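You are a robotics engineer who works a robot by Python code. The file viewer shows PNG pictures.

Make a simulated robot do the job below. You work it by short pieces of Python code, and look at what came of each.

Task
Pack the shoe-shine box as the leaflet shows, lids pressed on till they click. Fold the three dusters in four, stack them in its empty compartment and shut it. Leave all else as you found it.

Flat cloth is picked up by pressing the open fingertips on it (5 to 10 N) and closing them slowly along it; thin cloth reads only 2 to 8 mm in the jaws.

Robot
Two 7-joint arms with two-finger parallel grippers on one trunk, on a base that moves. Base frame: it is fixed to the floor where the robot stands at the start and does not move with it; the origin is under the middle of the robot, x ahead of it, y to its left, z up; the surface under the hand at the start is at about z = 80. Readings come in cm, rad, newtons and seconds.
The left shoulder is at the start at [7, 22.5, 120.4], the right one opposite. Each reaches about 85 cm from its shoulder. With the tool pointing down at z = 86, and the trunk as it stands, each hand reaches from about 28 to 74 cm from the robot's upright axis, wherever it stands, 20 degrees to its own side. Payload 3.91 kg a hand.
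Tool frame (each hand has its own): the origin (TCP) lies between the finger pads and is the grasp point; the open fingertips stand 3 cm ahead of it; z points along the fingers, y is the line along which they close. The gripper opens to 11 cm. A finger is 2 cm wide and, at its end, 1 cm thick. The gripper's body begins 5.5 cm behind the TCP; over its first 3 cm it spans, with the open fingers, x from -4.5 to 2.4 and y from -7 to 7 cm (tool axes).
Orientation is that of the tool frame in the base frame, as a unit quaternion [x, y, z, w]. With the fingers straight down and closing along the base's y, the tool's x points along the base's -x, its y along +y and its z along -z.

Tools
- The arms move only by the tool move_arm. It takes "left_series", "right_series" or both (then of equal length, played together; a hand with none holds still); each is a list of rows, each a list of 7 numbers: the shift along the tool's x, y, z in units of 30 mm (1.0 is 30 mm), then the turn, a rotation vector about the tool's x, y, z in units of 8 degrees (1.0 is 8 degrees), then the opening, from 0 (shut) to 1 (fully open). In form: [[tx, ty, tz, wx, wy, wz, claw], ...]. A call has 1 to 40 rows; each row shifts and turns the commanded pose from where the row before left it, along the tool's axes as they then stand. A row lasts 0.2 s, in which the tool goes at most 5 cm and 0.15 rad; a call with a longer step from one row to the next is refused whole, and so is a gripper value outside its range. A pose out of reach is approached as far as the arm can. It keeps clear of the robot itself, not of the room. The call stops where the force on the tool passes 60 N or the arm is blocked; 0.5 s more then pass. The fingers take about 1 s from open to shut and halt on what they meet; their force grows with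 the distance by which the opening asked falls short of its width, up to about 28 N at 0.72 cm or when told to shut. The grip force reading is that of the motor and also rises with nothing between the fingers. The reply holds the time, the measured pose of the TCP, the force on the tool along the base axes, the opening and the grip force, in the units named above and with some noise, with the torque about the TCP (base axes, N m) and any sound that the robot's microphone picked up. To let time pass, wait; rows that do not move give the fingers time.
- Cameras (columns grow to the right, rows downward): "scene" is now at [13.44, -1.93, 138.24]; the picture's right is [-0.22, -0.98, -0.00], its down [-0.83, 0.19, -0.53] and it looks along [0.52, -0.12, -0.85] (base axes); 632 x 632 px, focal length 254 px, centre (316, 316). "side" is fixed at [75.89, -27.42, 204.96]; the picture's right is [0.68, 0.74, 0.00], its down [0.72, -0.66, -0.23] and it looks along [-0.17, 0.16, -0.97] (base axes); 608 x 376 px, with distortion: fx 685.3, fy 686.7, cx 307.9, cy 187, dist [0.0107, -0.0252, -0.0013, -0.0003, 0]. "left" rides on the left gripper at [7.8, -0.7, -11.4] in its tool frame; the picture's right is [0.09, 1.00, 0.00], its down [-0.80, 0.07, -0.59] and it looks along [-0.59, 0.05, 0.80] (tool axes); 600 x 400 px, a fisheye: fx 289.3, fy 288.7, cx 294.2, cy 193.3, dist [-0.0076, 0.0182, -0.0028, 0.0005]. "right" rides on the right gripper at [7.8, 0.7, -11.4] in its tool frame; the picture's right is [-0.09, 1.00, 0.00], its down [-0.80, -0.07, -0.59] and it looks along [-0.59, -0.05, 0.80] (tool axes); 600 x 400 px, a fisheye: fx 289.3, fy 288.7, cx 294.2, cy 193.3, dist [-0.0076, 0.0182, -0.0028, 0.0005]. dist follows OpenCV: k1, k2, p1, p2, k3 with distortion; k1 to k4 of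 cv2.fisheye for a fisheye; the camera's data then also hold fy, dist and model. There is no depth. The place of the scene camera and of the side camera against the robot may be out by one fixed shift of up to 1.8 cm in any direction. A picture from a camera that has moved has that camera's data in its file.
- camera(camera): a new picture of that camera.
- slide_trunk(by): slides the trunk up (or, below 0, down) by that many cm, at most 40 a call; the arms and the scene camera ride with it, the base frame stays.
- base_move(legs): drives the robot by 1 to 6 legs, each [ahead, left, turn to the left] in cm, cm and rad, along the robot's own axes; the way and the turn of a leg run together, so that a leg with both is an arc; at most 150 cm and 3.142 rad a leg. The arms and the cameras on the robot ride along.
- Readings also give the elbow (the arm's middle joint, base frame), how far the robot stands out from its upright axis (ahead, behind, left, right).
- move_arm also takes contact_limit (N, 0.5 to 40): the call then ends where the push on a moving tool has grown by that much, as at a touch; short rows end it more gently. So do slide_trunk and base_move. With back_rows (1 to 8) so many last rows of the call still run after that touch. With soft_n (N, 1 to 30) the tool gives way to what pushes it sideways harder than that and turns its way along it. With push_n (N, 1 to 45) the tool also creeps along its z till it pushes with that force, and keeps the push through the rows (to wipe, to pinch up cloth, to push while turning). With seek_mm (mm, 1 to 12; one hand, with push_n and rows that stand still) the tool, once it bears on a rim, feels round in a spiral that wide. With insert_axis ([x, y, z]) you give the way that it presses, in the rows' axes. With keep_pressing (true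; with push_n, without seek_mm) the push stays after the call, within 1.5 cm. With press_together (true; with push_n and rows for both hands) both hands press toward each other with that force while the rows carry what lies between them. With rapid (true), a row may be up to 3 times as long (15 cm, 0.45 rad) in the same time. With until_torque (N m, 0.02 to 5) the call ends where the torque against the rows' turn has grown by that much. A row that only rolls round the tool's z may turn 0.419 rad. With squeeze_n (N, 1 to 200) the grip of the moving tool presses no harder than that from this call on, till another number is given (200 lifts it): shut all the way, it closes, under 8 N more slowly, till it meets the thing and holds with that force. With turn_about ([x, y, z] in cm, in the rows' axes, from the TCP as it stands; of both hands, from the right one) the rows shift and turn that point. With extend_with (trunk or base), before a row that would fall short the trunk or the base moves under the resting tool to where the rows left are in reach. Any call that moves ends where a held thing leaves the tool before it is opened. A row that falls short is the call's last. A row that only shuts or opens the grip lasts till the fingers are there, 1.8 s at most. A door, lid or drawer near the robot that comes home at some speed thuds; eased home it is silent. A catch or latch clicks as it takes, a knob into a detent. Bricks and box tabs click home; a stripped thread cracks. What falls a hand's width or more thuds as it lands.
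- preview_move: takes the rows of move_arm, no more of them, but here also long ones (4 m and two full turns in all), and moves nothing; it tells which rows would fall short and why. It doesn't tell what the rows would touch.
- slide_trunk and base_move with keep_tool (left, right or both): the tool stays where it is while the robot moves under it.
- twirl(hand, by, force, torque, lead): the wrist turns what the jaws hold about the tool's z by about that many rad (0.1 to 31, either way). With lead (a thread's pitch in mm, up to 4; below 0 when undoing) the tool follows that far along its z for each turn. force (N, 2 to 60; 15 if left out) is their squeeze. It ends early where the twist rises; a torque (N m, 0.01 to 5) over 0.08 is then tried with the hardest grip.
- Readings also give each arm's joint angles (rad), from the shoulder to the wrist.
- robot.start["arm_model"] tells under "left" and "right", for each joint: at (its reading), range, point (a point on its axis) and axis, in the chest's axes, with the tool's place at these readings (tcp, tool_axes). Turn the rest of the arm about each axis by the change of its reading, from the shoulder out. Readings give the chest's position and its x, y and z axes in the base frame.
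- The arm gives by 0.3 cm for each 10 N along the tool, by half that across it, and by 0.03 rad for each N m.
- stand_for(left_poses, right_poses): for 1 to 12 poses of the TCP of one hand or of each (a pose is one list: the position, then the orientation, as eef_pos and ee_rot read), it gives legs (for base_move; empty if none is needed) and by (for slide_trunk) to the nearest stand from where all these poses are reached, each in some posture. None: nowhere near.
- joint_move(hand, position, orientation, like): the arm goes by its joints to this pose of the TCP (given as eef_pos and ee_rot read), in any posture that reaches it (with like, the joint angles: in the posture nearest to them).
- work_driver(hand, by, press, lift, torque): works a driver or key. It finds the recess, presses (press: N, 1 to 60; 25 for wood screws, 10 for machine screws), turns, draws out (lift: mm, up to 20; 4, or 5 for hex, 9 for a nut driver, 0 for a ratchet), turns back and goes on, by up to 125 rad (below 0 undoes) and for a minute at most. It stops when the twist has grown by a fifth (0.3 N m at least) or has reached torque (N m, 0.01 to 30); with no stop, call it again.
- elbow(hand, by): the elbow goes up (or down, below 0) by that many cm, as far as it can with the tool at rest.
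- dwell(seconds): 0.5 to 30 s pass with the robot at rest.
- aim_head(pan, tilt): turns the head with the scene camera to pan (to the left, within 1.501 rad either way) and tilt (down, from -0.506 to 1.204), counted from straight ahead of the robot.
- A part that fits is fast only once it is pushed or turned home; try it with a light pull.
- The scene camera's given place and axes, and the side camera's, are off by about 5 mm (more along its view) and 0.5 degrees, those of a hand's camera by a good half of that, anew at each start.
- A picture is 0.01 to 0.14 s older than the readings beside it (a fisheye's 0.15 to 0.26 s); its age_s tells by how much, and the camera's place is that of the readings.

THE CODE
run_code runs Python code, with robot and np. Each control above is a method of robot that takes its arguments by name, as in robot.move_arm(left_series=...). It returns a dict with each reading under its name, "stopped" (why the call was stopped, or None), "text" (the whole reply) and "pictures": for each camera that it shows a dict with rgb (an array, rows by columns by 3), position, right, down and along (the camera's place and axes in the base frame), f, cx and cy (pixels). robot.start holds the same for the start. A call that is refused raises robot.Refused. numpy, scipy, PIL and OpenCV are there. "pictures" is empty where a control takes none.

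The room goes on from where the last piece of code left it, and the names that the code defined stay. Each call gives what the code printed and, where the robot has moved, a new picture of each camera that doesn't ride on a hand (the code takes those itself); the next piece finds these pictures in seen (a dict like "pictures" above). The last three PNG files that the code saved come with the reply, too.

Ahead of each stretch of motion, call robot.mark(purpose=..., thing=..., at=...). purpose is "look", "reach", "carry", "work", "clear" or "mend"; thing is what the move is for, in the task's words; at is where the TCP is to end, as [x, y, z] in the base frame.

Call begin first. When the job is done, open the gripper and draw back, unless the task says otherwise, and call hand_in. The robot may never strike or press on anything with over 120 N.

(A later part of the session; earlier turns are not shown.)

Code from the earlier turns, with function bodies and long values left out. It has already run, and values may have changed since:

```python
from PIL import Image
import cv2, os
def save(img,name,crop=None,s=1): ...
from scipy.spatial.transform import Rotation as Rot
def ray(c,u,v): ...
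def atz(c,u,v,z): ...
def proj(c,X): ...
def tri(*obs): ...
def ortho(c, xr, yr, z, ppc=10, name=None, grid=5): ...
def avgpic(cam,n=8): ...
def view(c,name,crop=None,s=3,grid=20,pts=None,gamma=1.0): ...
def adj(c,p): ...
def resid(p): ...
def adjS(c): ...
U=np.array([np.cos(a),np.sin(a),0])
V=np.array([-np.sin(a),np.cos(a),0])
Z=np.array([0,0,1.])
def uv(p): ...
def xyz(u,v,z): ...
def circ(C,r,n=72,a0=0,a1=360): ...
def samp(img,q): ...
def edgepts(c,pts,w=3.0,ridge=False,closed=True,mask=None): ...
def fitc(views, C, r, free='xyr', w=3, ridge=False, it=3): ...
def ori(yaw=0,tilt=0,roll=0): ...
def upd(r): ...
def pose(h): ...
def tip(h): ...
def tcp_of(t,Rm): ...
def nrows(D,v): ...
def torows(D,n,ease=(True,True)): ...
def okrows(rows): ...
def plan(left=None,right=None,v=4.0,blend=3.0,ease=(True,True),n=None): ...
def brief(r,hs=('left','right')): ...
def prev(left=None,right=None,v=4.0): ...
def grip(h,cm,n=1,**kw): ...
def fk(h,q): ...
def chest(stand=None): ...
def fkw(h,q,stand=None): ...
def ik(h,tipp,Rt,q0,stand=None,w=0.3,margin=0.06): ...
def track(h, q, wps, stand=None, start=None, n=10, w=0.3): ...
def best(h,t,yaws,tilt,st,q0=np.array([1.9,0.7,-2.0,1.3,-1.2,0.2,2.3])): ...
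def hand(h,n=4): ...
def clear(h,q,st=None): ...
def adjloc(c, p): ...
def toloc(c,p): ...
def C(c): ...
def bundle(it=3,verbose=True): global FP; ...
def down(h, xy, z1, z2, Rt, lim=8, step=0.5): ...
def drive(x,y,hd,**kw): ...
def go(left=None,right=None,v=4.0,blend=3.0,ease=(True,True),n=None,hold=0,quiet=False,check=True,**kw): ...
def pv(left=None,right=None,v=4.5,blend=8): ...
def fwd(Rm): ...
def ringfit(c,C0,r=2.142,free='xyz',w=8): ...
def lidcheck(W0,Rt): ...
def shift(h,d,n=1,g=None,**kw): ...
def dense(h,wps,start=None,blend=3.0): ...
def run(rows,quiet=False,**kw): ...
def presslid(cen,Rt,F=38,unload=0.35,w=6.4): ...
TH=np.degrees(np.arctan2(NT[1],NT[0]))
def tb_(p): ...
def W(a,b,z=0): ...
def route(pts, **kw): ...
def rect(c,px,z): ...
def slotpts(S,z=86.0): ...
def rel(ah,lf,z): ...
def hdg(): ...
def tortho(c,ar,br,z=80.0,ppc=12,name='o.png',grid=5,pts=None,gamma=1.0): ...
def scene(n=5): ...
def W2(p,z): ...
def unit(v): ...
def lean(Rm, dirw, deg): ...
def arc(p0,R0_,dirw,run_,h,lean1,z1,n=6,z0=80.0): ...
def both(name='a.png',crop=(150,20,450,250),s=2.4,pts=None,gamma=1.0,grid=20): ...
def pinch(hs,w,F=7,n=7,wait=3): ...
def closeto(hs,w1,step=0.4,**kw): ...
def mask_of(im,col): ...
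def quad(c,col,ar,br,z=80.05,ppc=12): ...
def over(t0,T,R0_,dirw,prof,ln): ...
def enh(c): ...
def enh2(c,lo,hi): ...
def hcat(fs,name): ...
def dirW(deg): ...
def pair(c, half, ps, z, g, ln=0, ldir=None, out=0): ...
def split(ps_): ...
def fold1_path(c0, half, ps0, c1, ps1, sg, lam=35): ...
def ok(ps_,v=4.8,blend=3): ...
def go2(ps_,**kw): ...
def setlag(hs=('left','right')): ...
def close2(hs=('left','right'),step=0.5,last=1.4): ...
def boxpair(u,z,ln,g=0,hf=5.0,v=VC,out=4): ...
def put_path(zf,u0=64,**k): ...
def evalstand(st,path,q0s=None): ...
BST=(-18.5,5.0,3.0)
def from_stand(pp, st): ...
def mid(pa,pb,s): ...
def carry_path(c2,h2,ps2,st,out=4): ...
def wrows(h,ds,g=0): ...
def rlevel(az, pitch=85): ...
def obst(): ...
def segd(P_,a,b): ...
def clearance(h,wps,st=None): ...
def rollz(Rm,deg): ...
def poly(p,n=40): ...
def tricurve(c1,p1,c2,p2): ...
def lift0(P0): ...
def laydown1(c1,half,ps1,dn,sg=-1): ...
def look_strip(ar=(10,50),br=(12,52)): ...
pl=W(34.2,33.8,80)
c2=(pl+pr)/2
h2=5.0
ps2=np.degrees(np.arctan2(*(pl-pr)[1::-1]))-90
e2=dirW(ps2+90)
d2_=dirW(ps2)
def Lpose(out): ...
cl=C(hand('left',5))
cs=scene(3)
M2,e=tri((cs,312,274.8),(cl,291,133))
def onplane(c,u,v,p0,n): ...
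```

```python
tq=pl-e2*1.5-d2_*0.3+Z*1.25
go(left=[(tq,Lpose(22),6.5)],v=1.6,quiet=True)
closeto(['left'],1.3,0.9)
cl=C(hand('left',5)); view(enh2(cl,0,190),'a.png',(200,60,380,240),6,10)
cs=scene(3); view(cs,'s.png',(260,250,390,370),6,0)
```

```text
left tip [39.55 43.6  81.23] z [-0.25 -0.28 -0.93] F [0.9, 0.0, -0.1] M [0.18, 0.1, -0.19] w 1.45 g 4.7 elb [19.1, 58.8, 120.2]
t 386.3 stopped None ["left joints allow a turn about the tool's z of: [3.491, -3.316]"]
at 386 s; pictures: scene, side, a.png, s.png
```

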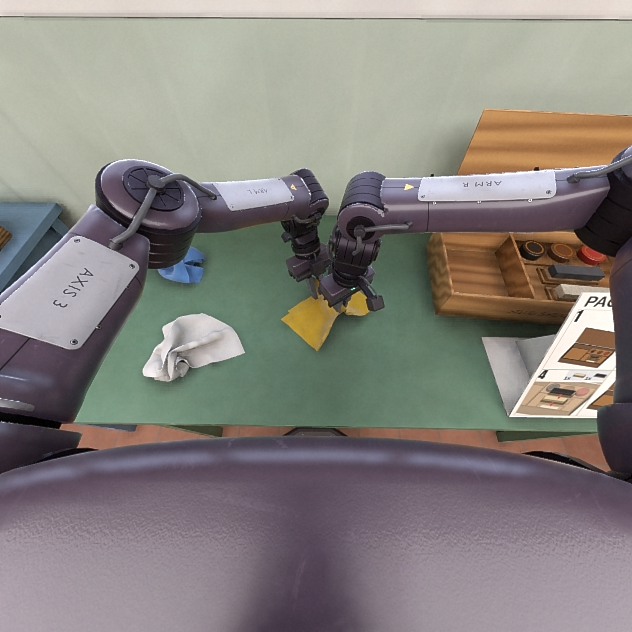

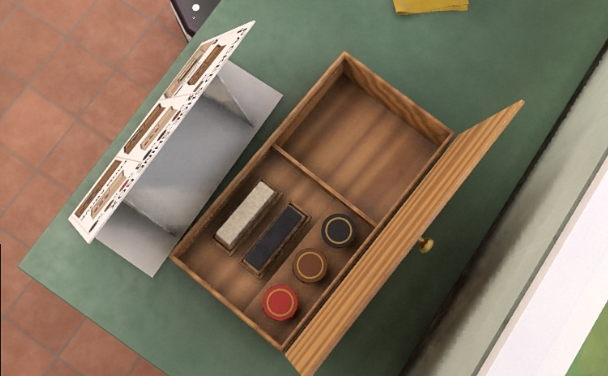

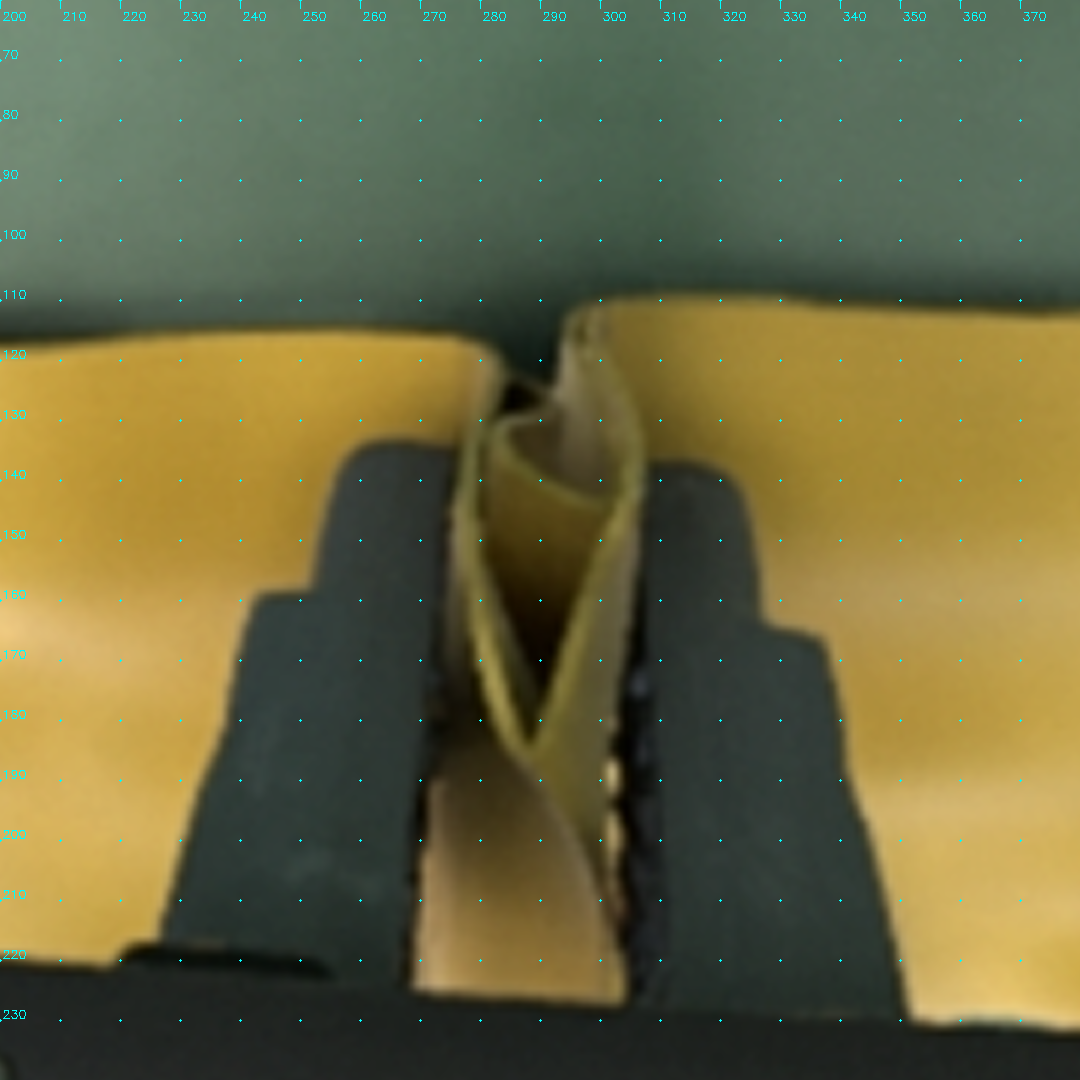

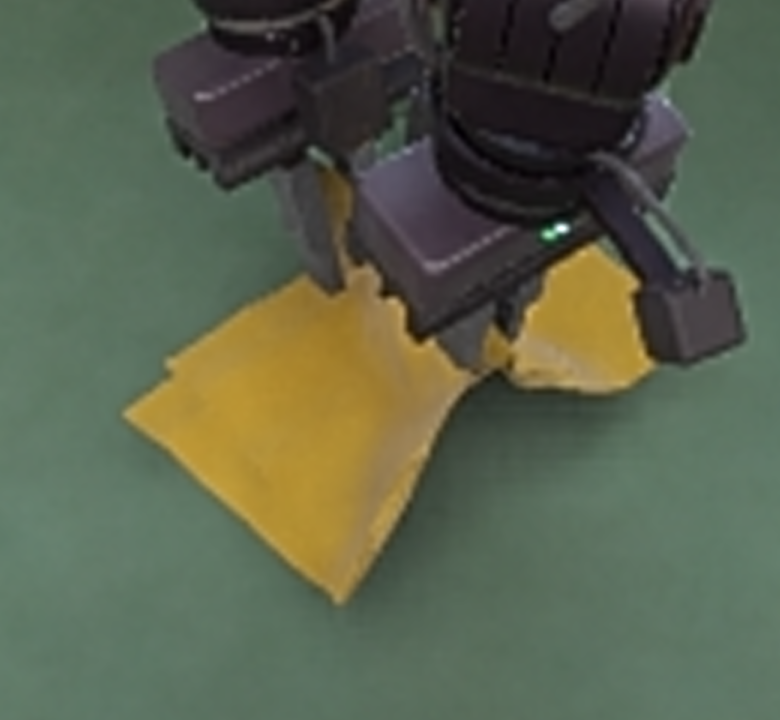

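```python
grip('left',0,n=2)
tL,tR=tip('left'),tip('right'); RLs,RRs=pose('left')[1],pose('right')[1]
# keep the two hands as one rigid pair, turned so that the ridge is level; pair frame: origin = midway at the right tips' height, x = closing direction, y = toward the left hand
org=tR+e2*5.0
Rlev=Rot.from_rotvec(d2_*np.radians(8)).as_matrix(); Rf=np.c_[d2_,e2,Z]
PAIR=[(Rf.T@Rlev@(t_-tR)+np.array([0,-5.0,0]),Rf.T@Rlev@R_) for t_,R_ in ((tL,RLs),(tR,RRs))]
PAIR[0][0][0]=0
print([p[0] for p in PAIR],[p[1][:,2] for p in PAIR])
def rpair(c,ps,z,ln=0,g=0,dl=(0,0,0)):
    Rz=Rot.from_euler('z',ps,degrees=True).as_matrix(); o=[]
    for i,(p_,R_) in enumerate(PAIR):
        o.append((np.r_[c[:2],z]+Rz@(p_+(np.array(dl) if i==0 else 0)),lean(Rz@R_,dirW(ps),ln) if ln else Rz@R_,g))
    return o
fin=from_stand(boxpair(60,105,22),BST); cf=(fin[0][0]+fin[1][0])/2; pf=np.degrees(np.arctan2(*(fin[0][0]-fin[1][0])[1::-1]))-90
P_=[rpair(org,ps2,91),rpair(org,ps2,96.5)]+[rpair(org+(cf-org)*s,ps2+(pf-ps2)*s,98+7.5*s,20*s) for s in (0.25,0.5,0.75,1)]
print(ok(P_,v=2.4))
robot.mark(purpose='carry',thing='yellow duster (second fold, to the compartment)',at=list(tcp_of(*boxpair(51,83.2,12)[0][:2])))
go2(P_,v=2.4,blend=4)
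cl,cr=both('a.png',(150,0,450,260),2.8)
cs=scene(3); view(cs,'s.png',(270,160,410,280),6,0)
```

```text
left tip [39.52 43.65 81.23] z [-0.25 -0.28 -0.93] F [1.0, 0.3, 0.7] M [0.16, 0.2, -0.14] w 1.02 g 27.9 elb [19.1, 59.1, 120.3]
t 387.5 stopped None ["left joints allow a turn about the tool's z of: [3.491, -3.316]"]
[array([ 0.  ,  4.17, -4.  ]), array([ 0., -5.,  0.])] [array([-0.  , -0.24, -0.97]), array([-0.  ,  0.21, -0.98])]
OK
left tip [ 49.32  47.11 101.47] z [ 0.38 -0.12 -0.92] F [0.0, -1.0, 1.9] M [0.33, 0.28, 0.08] w 0.99 g 26.7 elb [15.2, 68.7, 129.1]
right tip [ 52.36  38.39 105.42] z [ 0.24  0.3  -0.92] F [-2.5, 1.3, 0.5] M [-0.2, -0.46, -0.14] w 0.37 g 9.0 elb [26.9, 6.2, 134.7]
t 392.3 stopped None ["left joints allow a turn about the tool's z of: [4.538, -2.094]", "right joints allow a turn about the tool's z of: [2.269, -4.189]"]
at 393 s; pictures: scene, side, a.png, s.png
```

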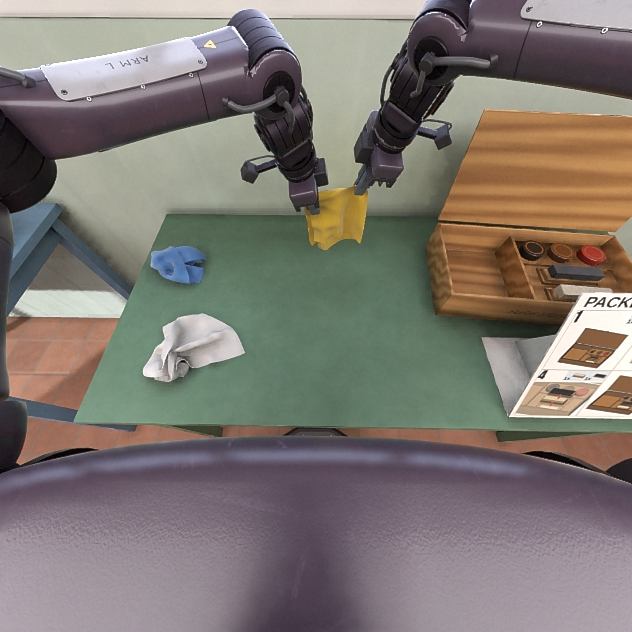

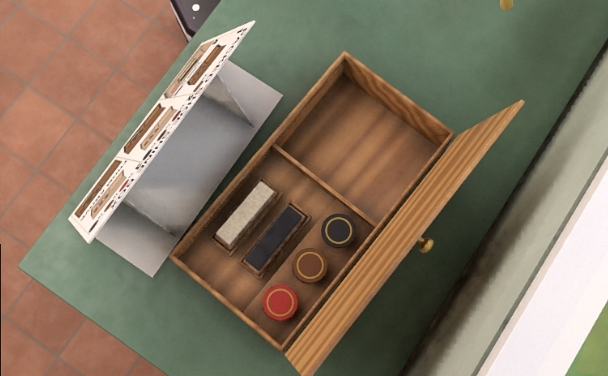

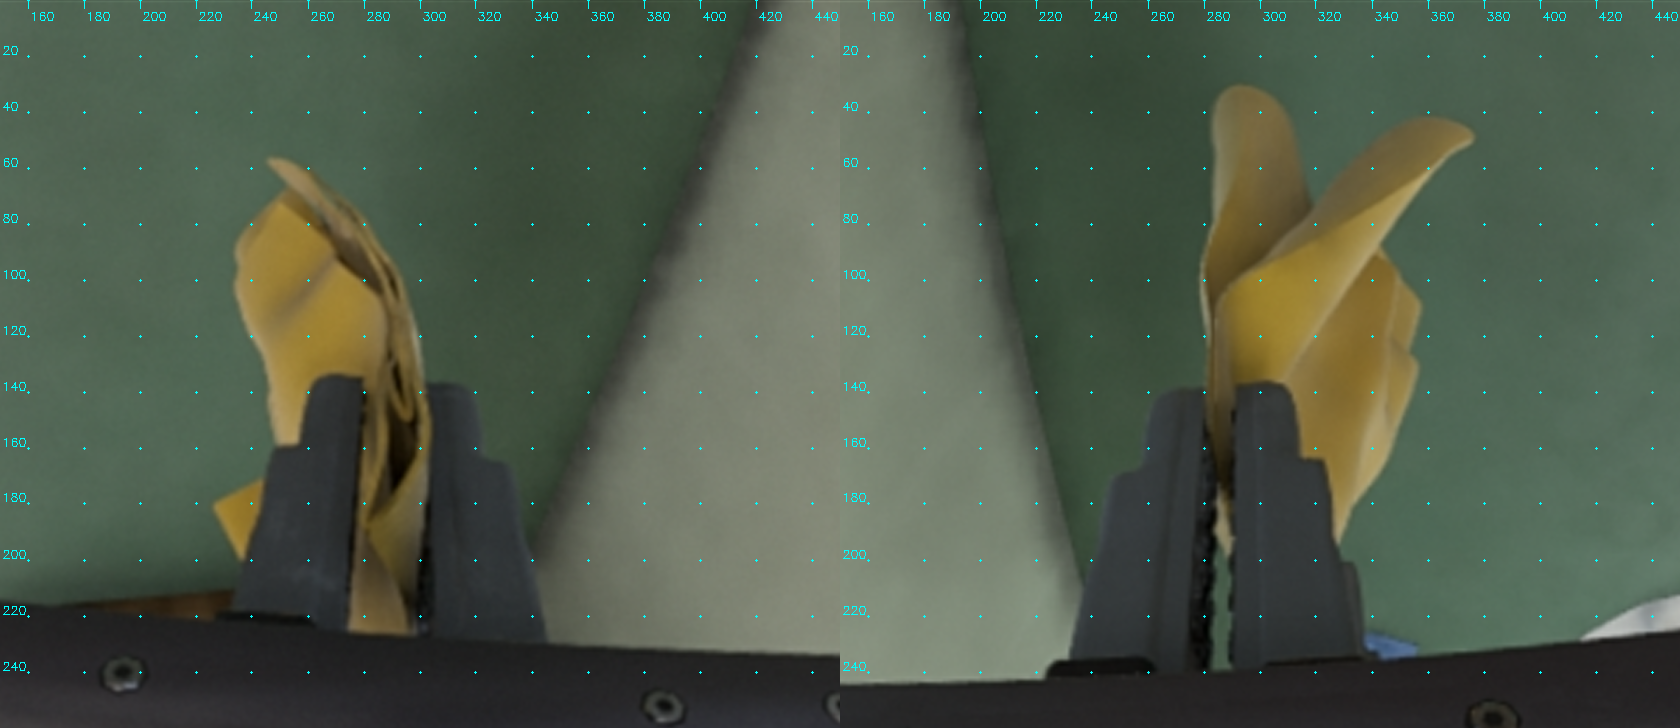

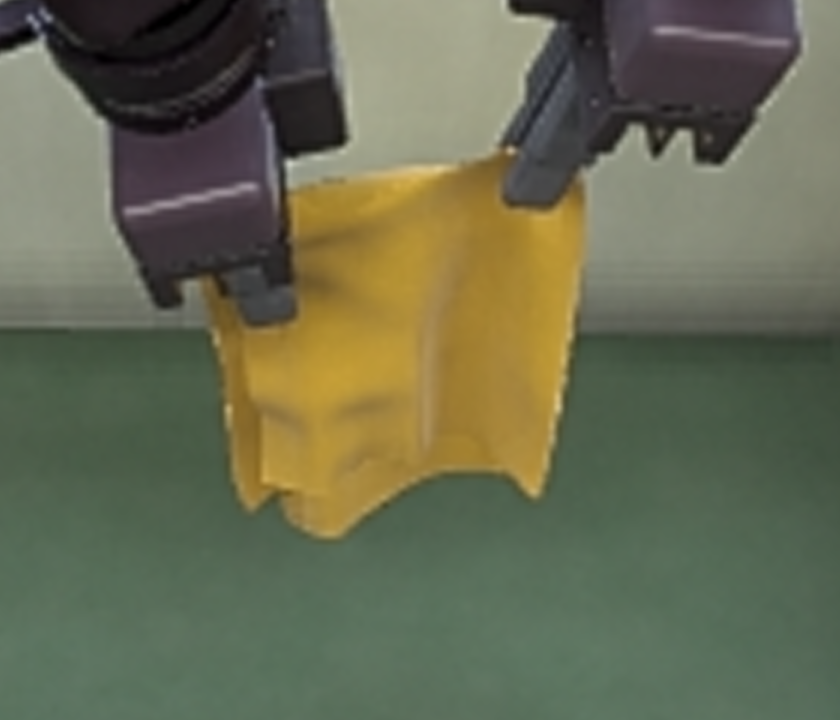

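```python
PAIR=[(np.array([0,5.1,-4.0]),lean(ori(-90,0),-np.array([0,1.,0]),4)),(np.array([0,-5.3,0.]),lean(ori(90,0),np.array([0,1.,0]),4))]
go2([rpair(cf,pf,107.5,20)],n=4)
cs=scene(3); view(cs,'s0.png',(270,160,410,280),6,0)
route([BST])
cl,cr=both('a.png',(100,0,500,260),2.1)
cs=scene(3); view(cs,'s.png',(220,130,440,350),4,0)
sd=avgpic('side',3); view(sd,'d.png',(250,20,520,240),3.5,0)
print([uv(tip(h)) for h in ('left','right')])
```

```text
left tip [ 49.06  47.74 103.49] z [ 0.35  0.04 -0.94] F [0.5, -2.0, 0.7] M [-0.01, 0.02, -0.09] w 0.99 g 27.2 elb [15.9, 64.4, 132.6]
right tip [ 52.45  38.1  107.49] z [ 0.3   0.18 -0.94] F [-3.2, 3.9, -0.8] M [-0.11, -0.2, -0.13] w 0.37 g 9.0 elb [26.2, 9.0, 136.81]
t 394.5 stopped None ["left joints allow a turn about the tool's z of: [4.712, -1.92]", "right joints allow a turn about the tool's z of: [2.269, -2.793]"]
left tip [ 59.63   7.47 103.48] z [ 0.35 -0.02 -0.94] F [2.3, -2.6, 1.1] M [0.18, 0.29, -0.09] w 1.0 g 27.7 elb [30.2, 30.2, 132.6]
right tip [ 61.17  -2.66 107.5 ] z [ 0.33  0.12 -0.94] F [-2.4, 4.5, -0.9] M [-0.24, -0.27, -0.18] w 0.37 g 9.2 elb [29.8, -26.1, 136.8]
t 397.4 stopped None []
stand [-18.29   3.91   0.  ] 3.093972093706445
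[array([ 60.08,  -1.32, 103.48]), array([ 60.13, -11.57, 107.5 ])]
at 397 s; pictures: scene, side, a.png, s.png, d.png
```

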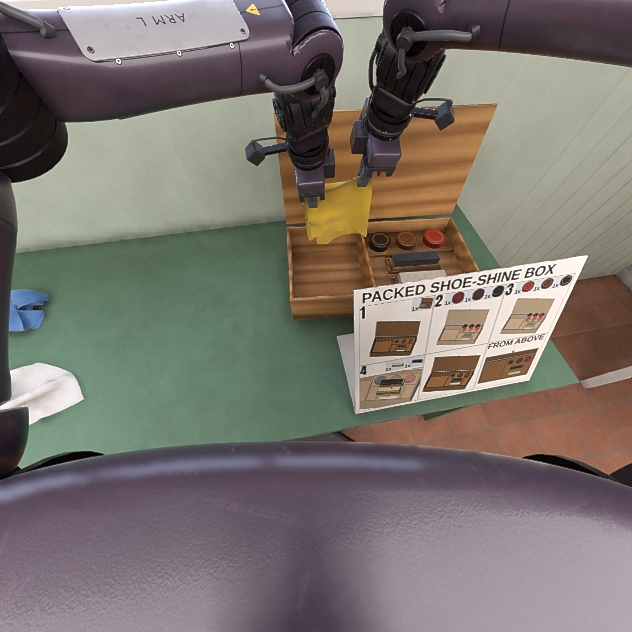

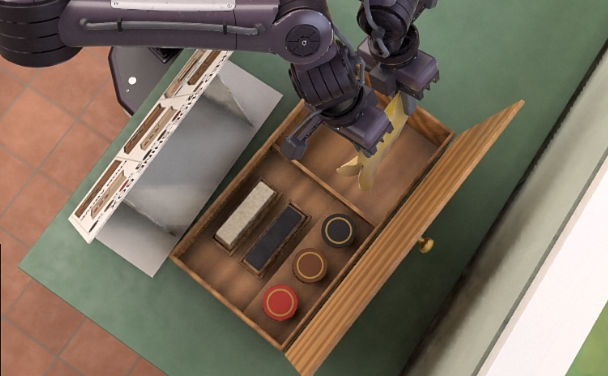

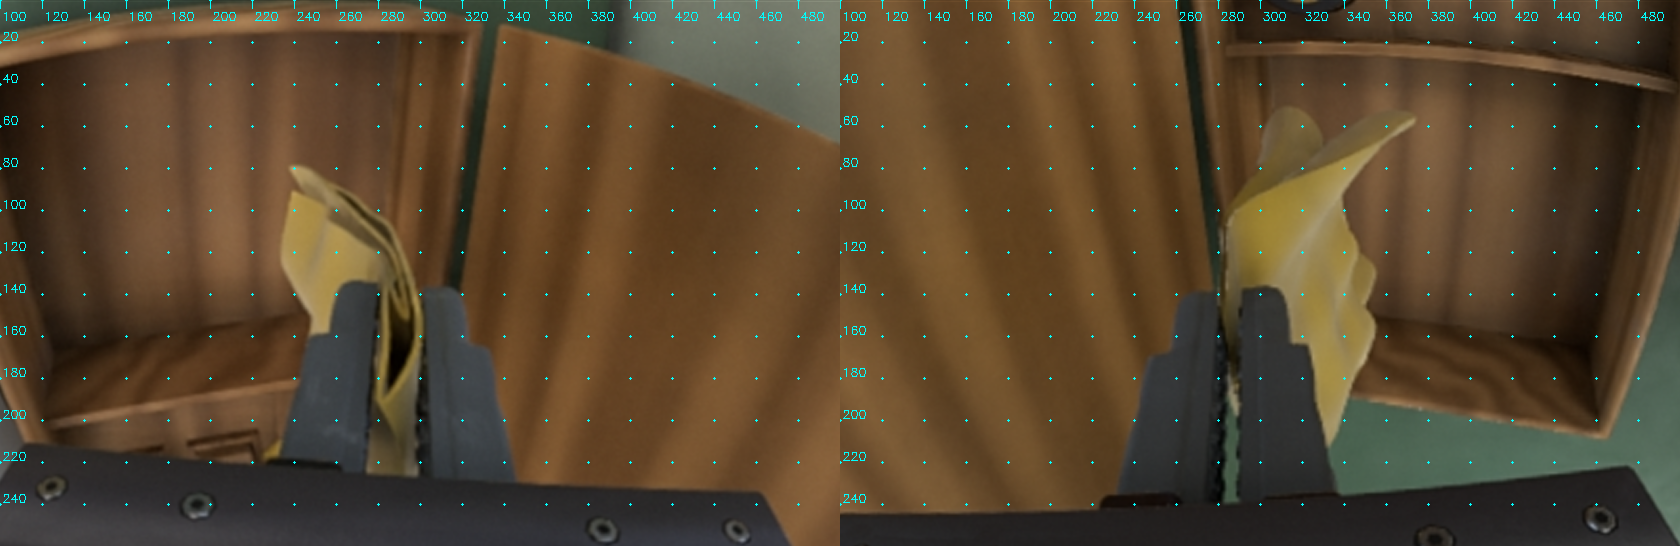

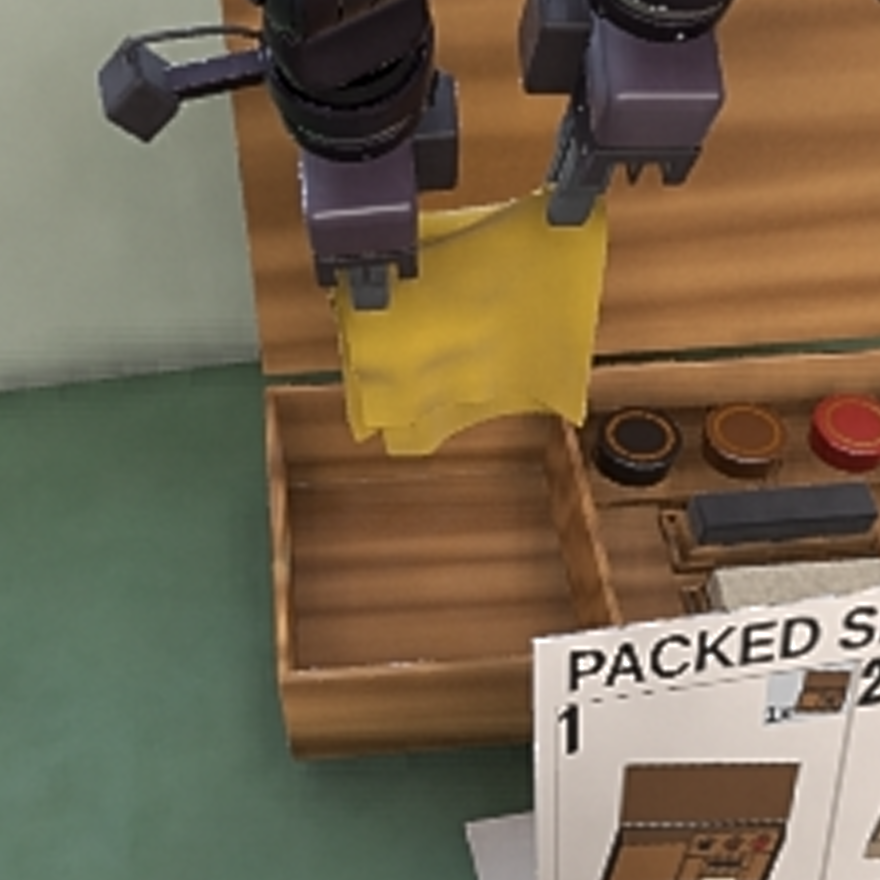

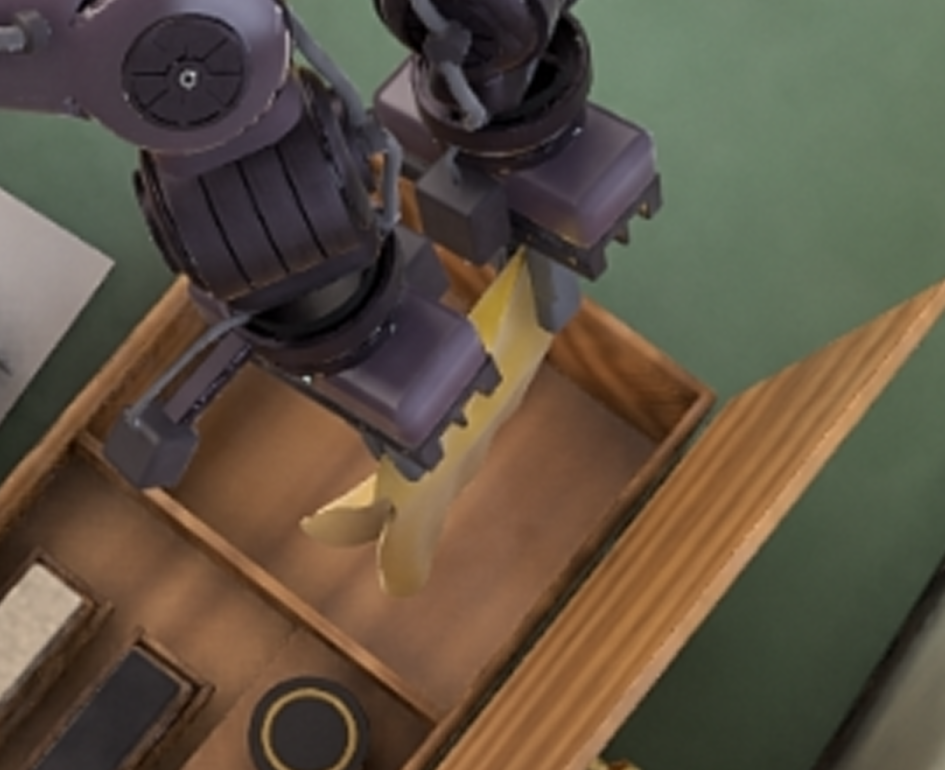

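```python
zf=80.6
def bx(h,u,v,z,ln,g,out=4):
    s=1 if h=='left' else -1
    return (xyz(u,v,z),lean(lean(ori(8.4-90*s,0),-s*V,out),U,ln),g)
Ls=[bx('left',u,v,zf+h,l,0) for u,v,h,l in ((63.3,-0.4,19,20),(64,-0.4,11.6,20),(63.3,-0.4,9.2,20),(61,-0.5,7.1,19),(57.3,-0.6,4.5,16),(54.3,-0.8,2.6,12))]
Rs=[bx('right',u,v,zf+h,l,0) for u,v,h,l in ((63.3,-10.65,23,20),(64,-10.65,15.6,20),(63,-10.65,13.1,20),(60,-10.6,10.4,19),(55,-10.6,6.2,16),(50.8,-10.5,2.7,12))]
Lr=[bx('left',u,v,zf+h,l,g) for u,v,h,l,g in ((51,-0.6,4.6,8,1.9),(49,-0.3,7.6,6,1.9),(50,0.5,14,8,2.5),(50,3,20,10,4))]
Rr=[bx('right',u,v,zf+h,l,g) for u,v,h,l,g in ((48.9,-10.7,5.0,8,1.9),(48.4,-10.9,8,6,1.9),(50,-11.5,14,8,2.5),(50,-13,20,10,4))]
pv(Ls+Lr,Rs+Rr,v=2.4,blend=2); clearance('right',Rs[-2:]+Rr); clearance('left',Ls[1:2]+Ls[-1:])
go(left=Ls,right=Rs,v=1.7,blend=2.5)
cl,cr=both('a.png',(100,0,500,260),2.1)
sd=avgpic('side',3); view(sd,'d.png',(250,20,520,240),3.5,0)
```

```text
23 every row is in reach
err 0.0 leaflet 8 lid 9 box 3 elbow [ 10. -34. 128.] wristz 115 camz 100 q [ 1.8  0.4 -2.2  1.5 -0.9  0.   1. ]
err 0.0 leaflet 5 lid 12 box -2 elbow [ 10. -34. 126.] wristz 112 camz 97 q [ 1.8  0.4 -2.2  1.6 -0.9  0.   1.1]
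err 0.0 leaflet 6 lid 14 box -1 elbow [ 10. -35. 128.] wristz 115 camz 99 q [ 1.8  0.4 -2.2  1.6 -0.9  0.1  1.1]
err 0.0 leaflet 6 lid 14 box 1 elbow [  9. -35. 129.] wristz 118 camz 102 q [ 1.9  0.4 -2.1  1.6 -1.   0.2  1.1]
err 0.0 leaflet 7 lid 14 box 7 elbow [  8. -36. 132.] wristz 123 camz 108 q [ 2.   0.5 -2.1  1.6 -1.1  0.3  1.1]
err 0.0 leaflet 7 lid 15 box 13 elbow [  5. -37. 135.] wristz 129 camz 114 q [ 2.1  0.5 -2.1  1.7 -1.2  0.3  1.1]
err 0.0 leaflet 19 lid 2 box 5 elbow [ 22.  20. 126.] wristz 120 camz 105 q [ 1.7  0.1 -2.   1.  -1.1  0.1  1.1]
err 0.0 leaflet 11 lid 9 box -1 elbow [ 23.  22. 122.] wristz 112 camz 97 q [ 1.6  0.1 -2.   1.3 -1.1 -0.   1.2]
left tip [53.74  7.13 83.14] z [ 0.22 -0.04 -0.98] F [-0.3, -3.5, 0.4] M [0.27, 0.09, 0.1] w 1.0 g 27.2 elb [32.1, 30.6, 122.5]
right tip [51.77 -2.83 83.4 ] z [ 0.2   0.1  -0.97] F [0.1, 5.4, 1.7] M [-0.35, -0.14, -0.2] w 0.37 g 9.0 elb [33.1, -27.7, 126.2]
t 402.0 stopped None ["left joints allow a turn about the tool's z of: [4.538, -2.094]", "right joints allow a turn about the tool's z of: [2.094, -2.443]"]
at 402 s; pictures: scene, side, a.png, d.png
```

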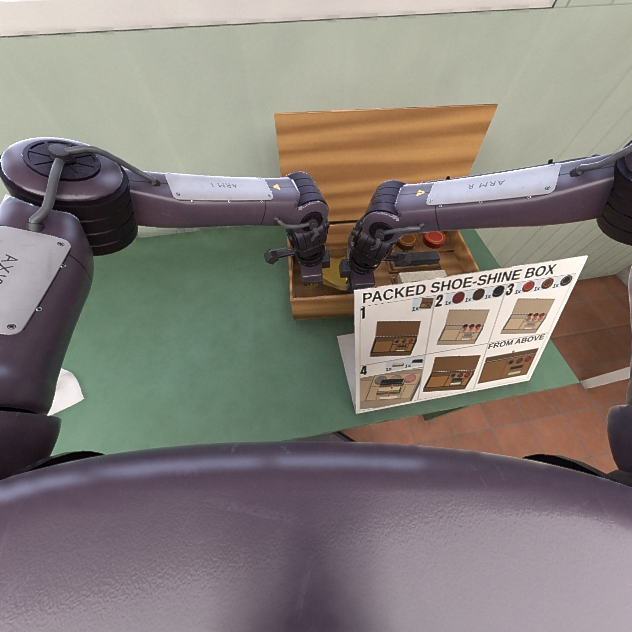

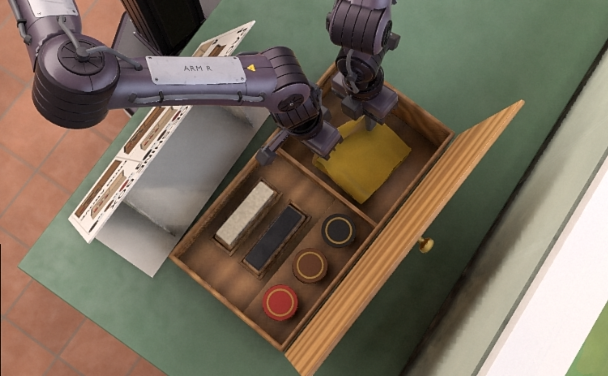

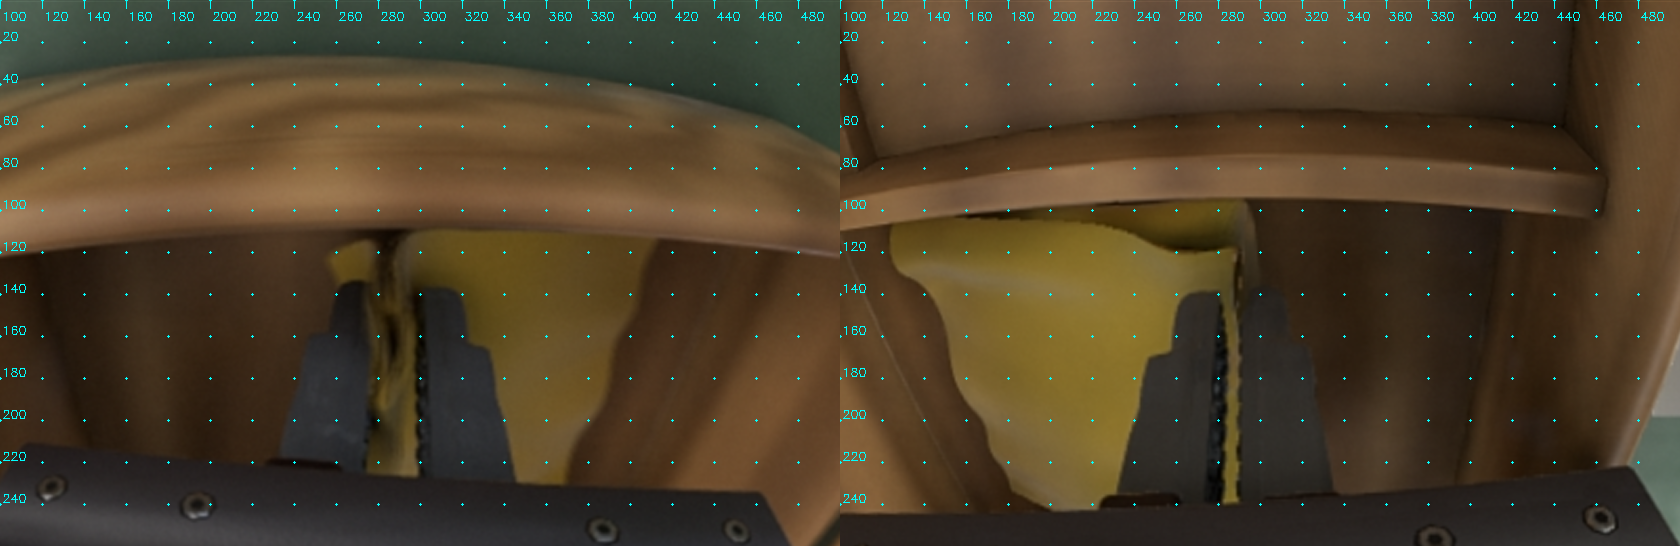

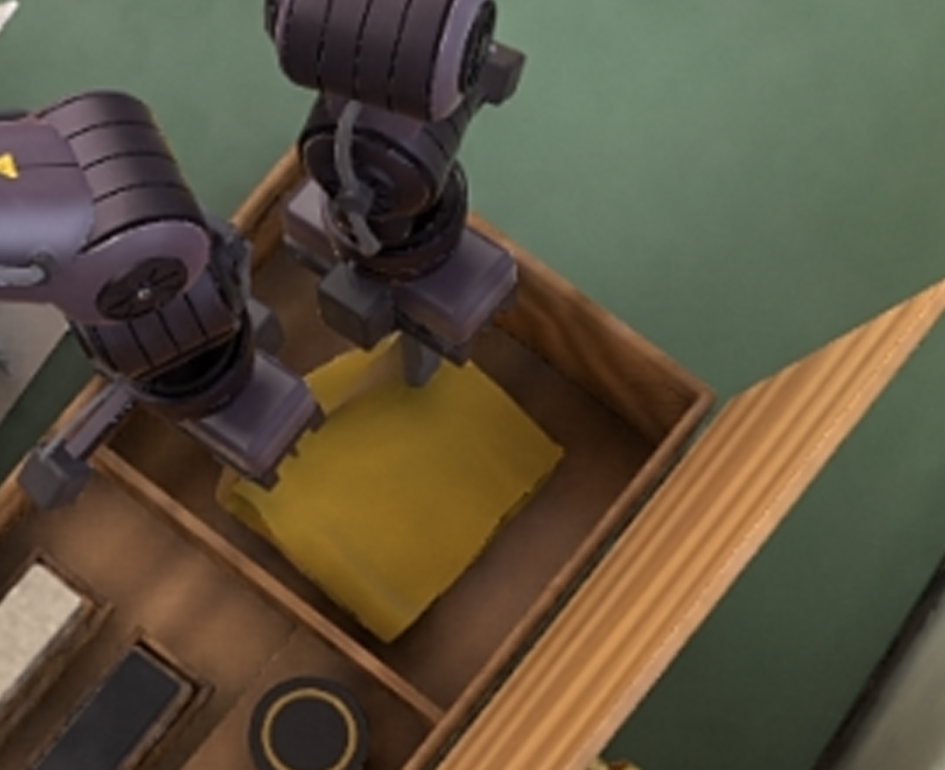

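```python
robot.mark(purpose='clear',thing='yellow duster',at=list(tcp_of(*Lr[-1][:2])))
run({'left_series':[[0,0,0,0,0,0,1.9/11]],'right_series':[[0,0,0,0,0,0,1.9/11]]},quiet=True)
go(left=Lr,right=Rr,v=2.2,blend=2.5)
def bortho(c,name,z=81.2,ppc=24,ur=(42,70),vr=(-18,8),gamma=1.0):
    us=np.arange(ur[1],ur[0],-1/ppc); vs=np.arange(vr[1],vr[0],-1/ppc); Vv,Uu=np.meshgrid(vs,us)
    X=Uu[...,None]*U+Vv[...,None]*V+z*Z; q=proj(c,X).astype(np.float32); im=cv2.remap(np.ascontiguousarray(c['rgb']),q[...,0],q[...,1],cv2.INTER_CUBIC)
    im=(255*(im/255.)**gamma).astype(np.uint8)
    for u_ in range(int(ur[0])+2,int(ur[1]),4):
        j=int((ur[1]-u_)*ppc); cv2.putText(im,str(u_),(2,j+4),0,0.4,(255,0,255),1)
        for v_ in range(int(vr[0])+2,int(vr[1]),4): cv2.circle(im,(int((vr[1]-v_)*ppc),j),1,(255,0,255),-1)
    for v_ in range(int(vr[0])+2,int(vr[1]),4): cv2.putText(im,str(v_),(int((vr[1]-v_)*ppc)-8,12),0,0.4,(255,0,255),1)
    Image.fromarray(im).save(name)
cl=C(hand('left',6)); cr=C(hand('right',6))
bortho(cl,'_l.png',gamma=0.6); bortho(cr,'_r.png',gamma=0.6); hcat(['_l.png','_r.png'],'a.png')
```

```text
left tip [ 48.99  10.3  100.6 ] z [ 0.18 -0.04 -0.98] F [0.1, -0.4, 2.3] M [0.01, 0.02, 0.0] w 4.1 g 0.2 elb [28.3, 36.0, 133.8]
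right tip [ 51.33  -5.6  100.55] z [ 0.17  0.1  -0.98] F [-0.8, 1.2, -0.1] M [-0.04, -0.12, -0.1] w 3.86 g 0.1 elb [28.9, -31.4, 134.7]
t 407.6 stopped None ["left joints allow a turn about the tool's z of: [4.712, -1.571]", "right joints allow a turn about the tool's z of: [1.92, -4.189]"]
at 408 s; pictures: scene, side, a.png
```

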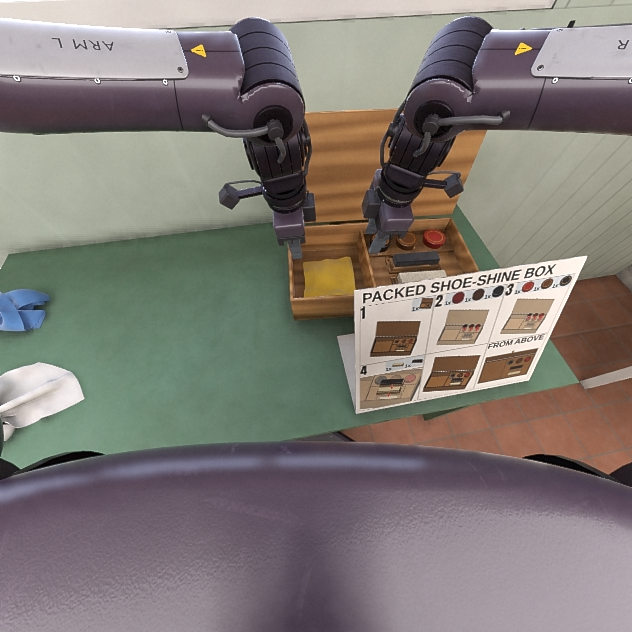

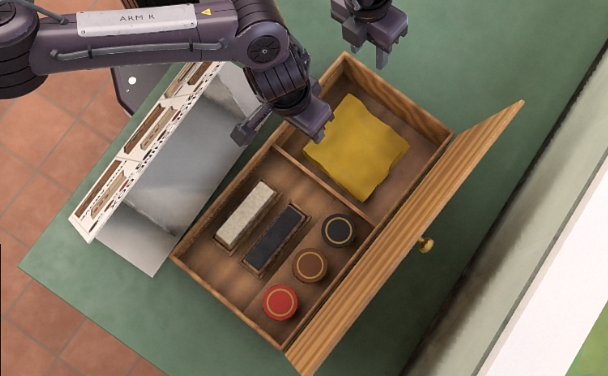

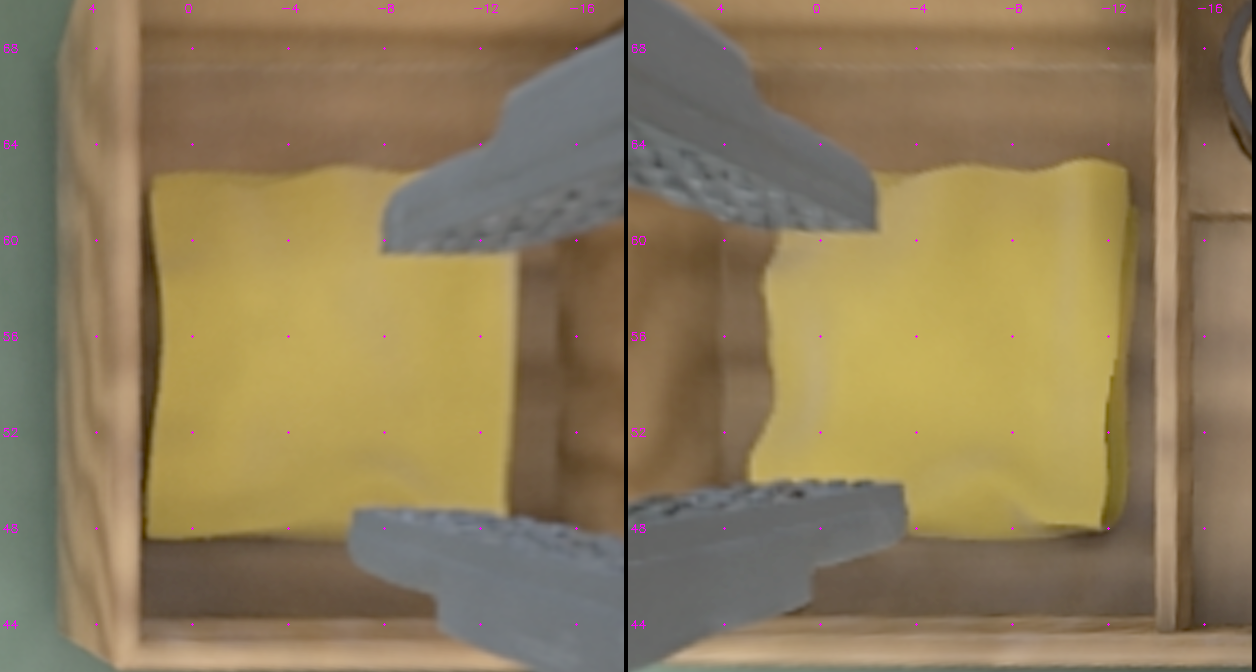

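```python
THING='white duster'
robot.mark(purpose='reach',thing=THING,at=list(W(17,54,83)))
route([(-20.3,44,13.75)])
cs=scene(10)
tortho(enh2(cs,60,250),(4,34),(46,82),80.5,30,'s.png',grid=2)
tortho(enh2(cs,0,200),(32,60),(60,92),81,30,'b.png',grid=2)
print([np.r_[tb_(tip(h))[:2],tip(h)[2]] for h in ('left','right')])
```

```text
left tip [ 35.63  58.44 100.62] z [ 0.19 -0.01 -0.98] F [0.7, 0.3, 1.6] M [0.14, 0.17, 0.04] w 4.1 g 0.1 elb [10.6, 79.9, 133.8]
right tip [ 40.83  43.21 100.6 ] z [ 0.15  0.13 -0.98] F [-1.2, -0.1, 0.6] M [0.16, -0.23, -0.11] w 3.86 g 0.1 elb [23.5, 13.7, 134.7]
t 410.6 stopped None []
stand [-20.1   44.06   0.  ] 13.464508185574346
[array([ 32.39,  48.52, 100.62]), array([ 33.9 ,  32.49, 100.6 ])]
at 411 s; pictures: scene, side, s.png, b.png
```

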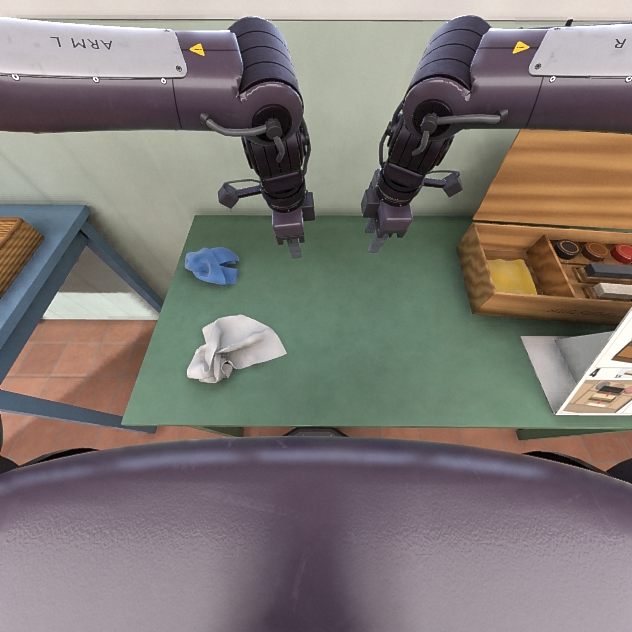

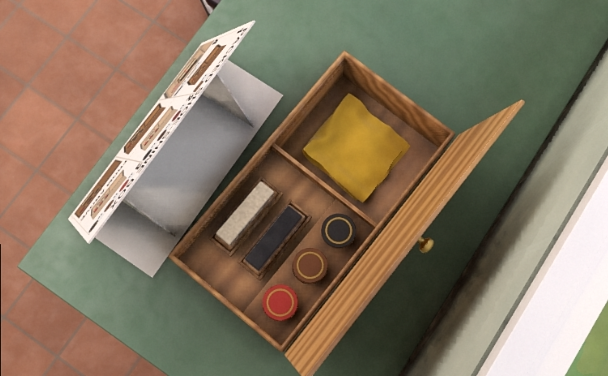

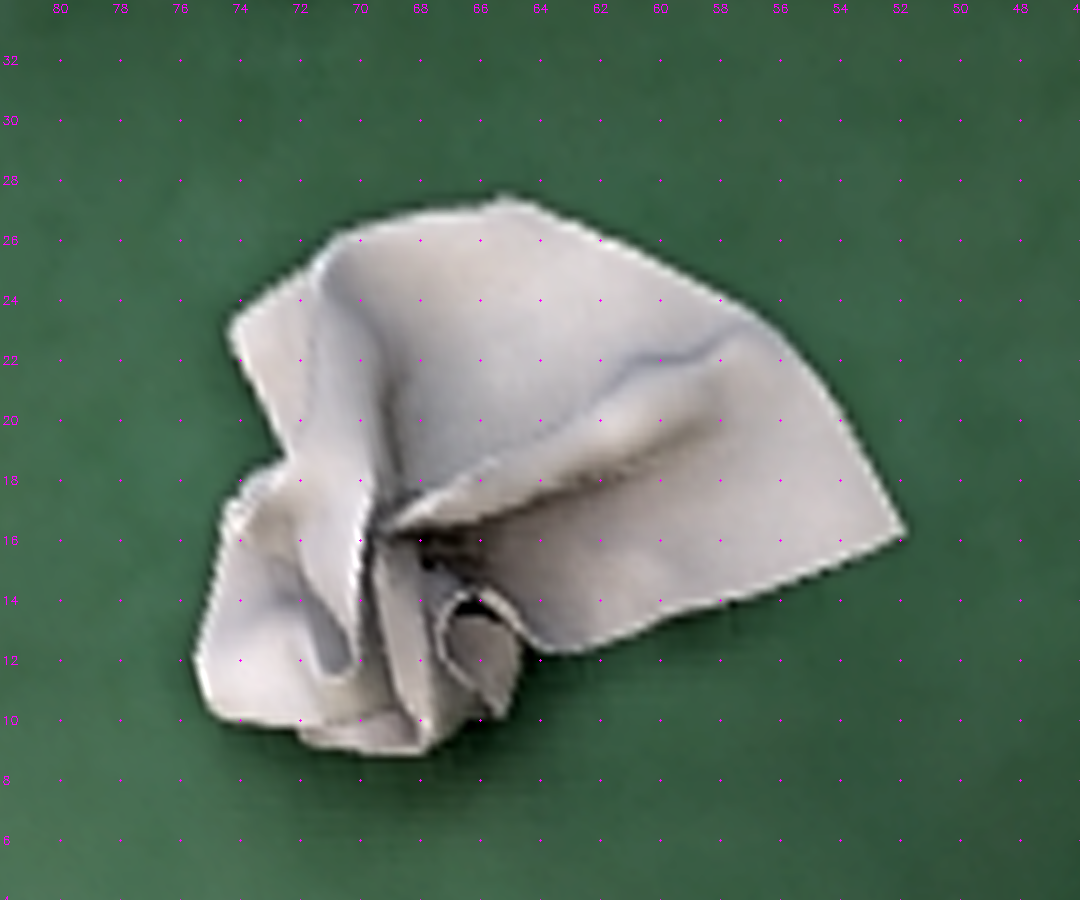

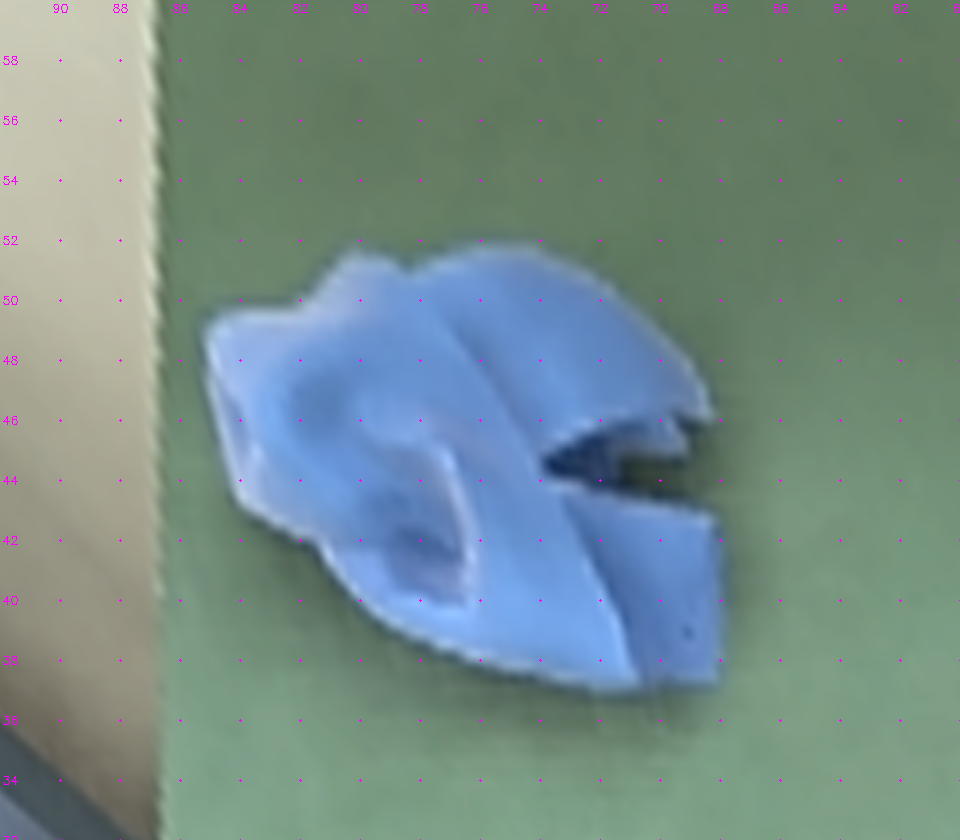

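```python
def Rminus(az): return ori(TH+az,0)   # tool pointing down, its -x axis (away from the camera) toward table azimuth az
print(-Rminus(30)[:,0],dirW(TH+30))
Lp=[(W(28,62,96),Rminus(-78),4.6),(W(21.5,72,88.5),Rminus(-64),4.6)]
Rp=[(W(24,44,95),Rminus(60),4.6),(W(16,54.5,87),Rminus(26),4.6)]
pv(Lp+[(W(21.5,72,80),Rminus(-64),4.6)],Rp+[(W(16,54.5,80),Rminus(26),4.6)],v=4,blend=4)
pv(Lp+[(W(21.5,72,80),Rminus(-64),4.6)],[Rp[0],(W(16,54.5,87),Rminus(45),4.6),(W(16,54.5,80),Rminus(45),4.6)],v=4,blend=4)
```

```text
[ 0.73  0.69 -0.  ] [0.73 0.69 0.  ]
14 every row is in reach
13 every row is in reach
at 411 s; pictures: scene, side
```

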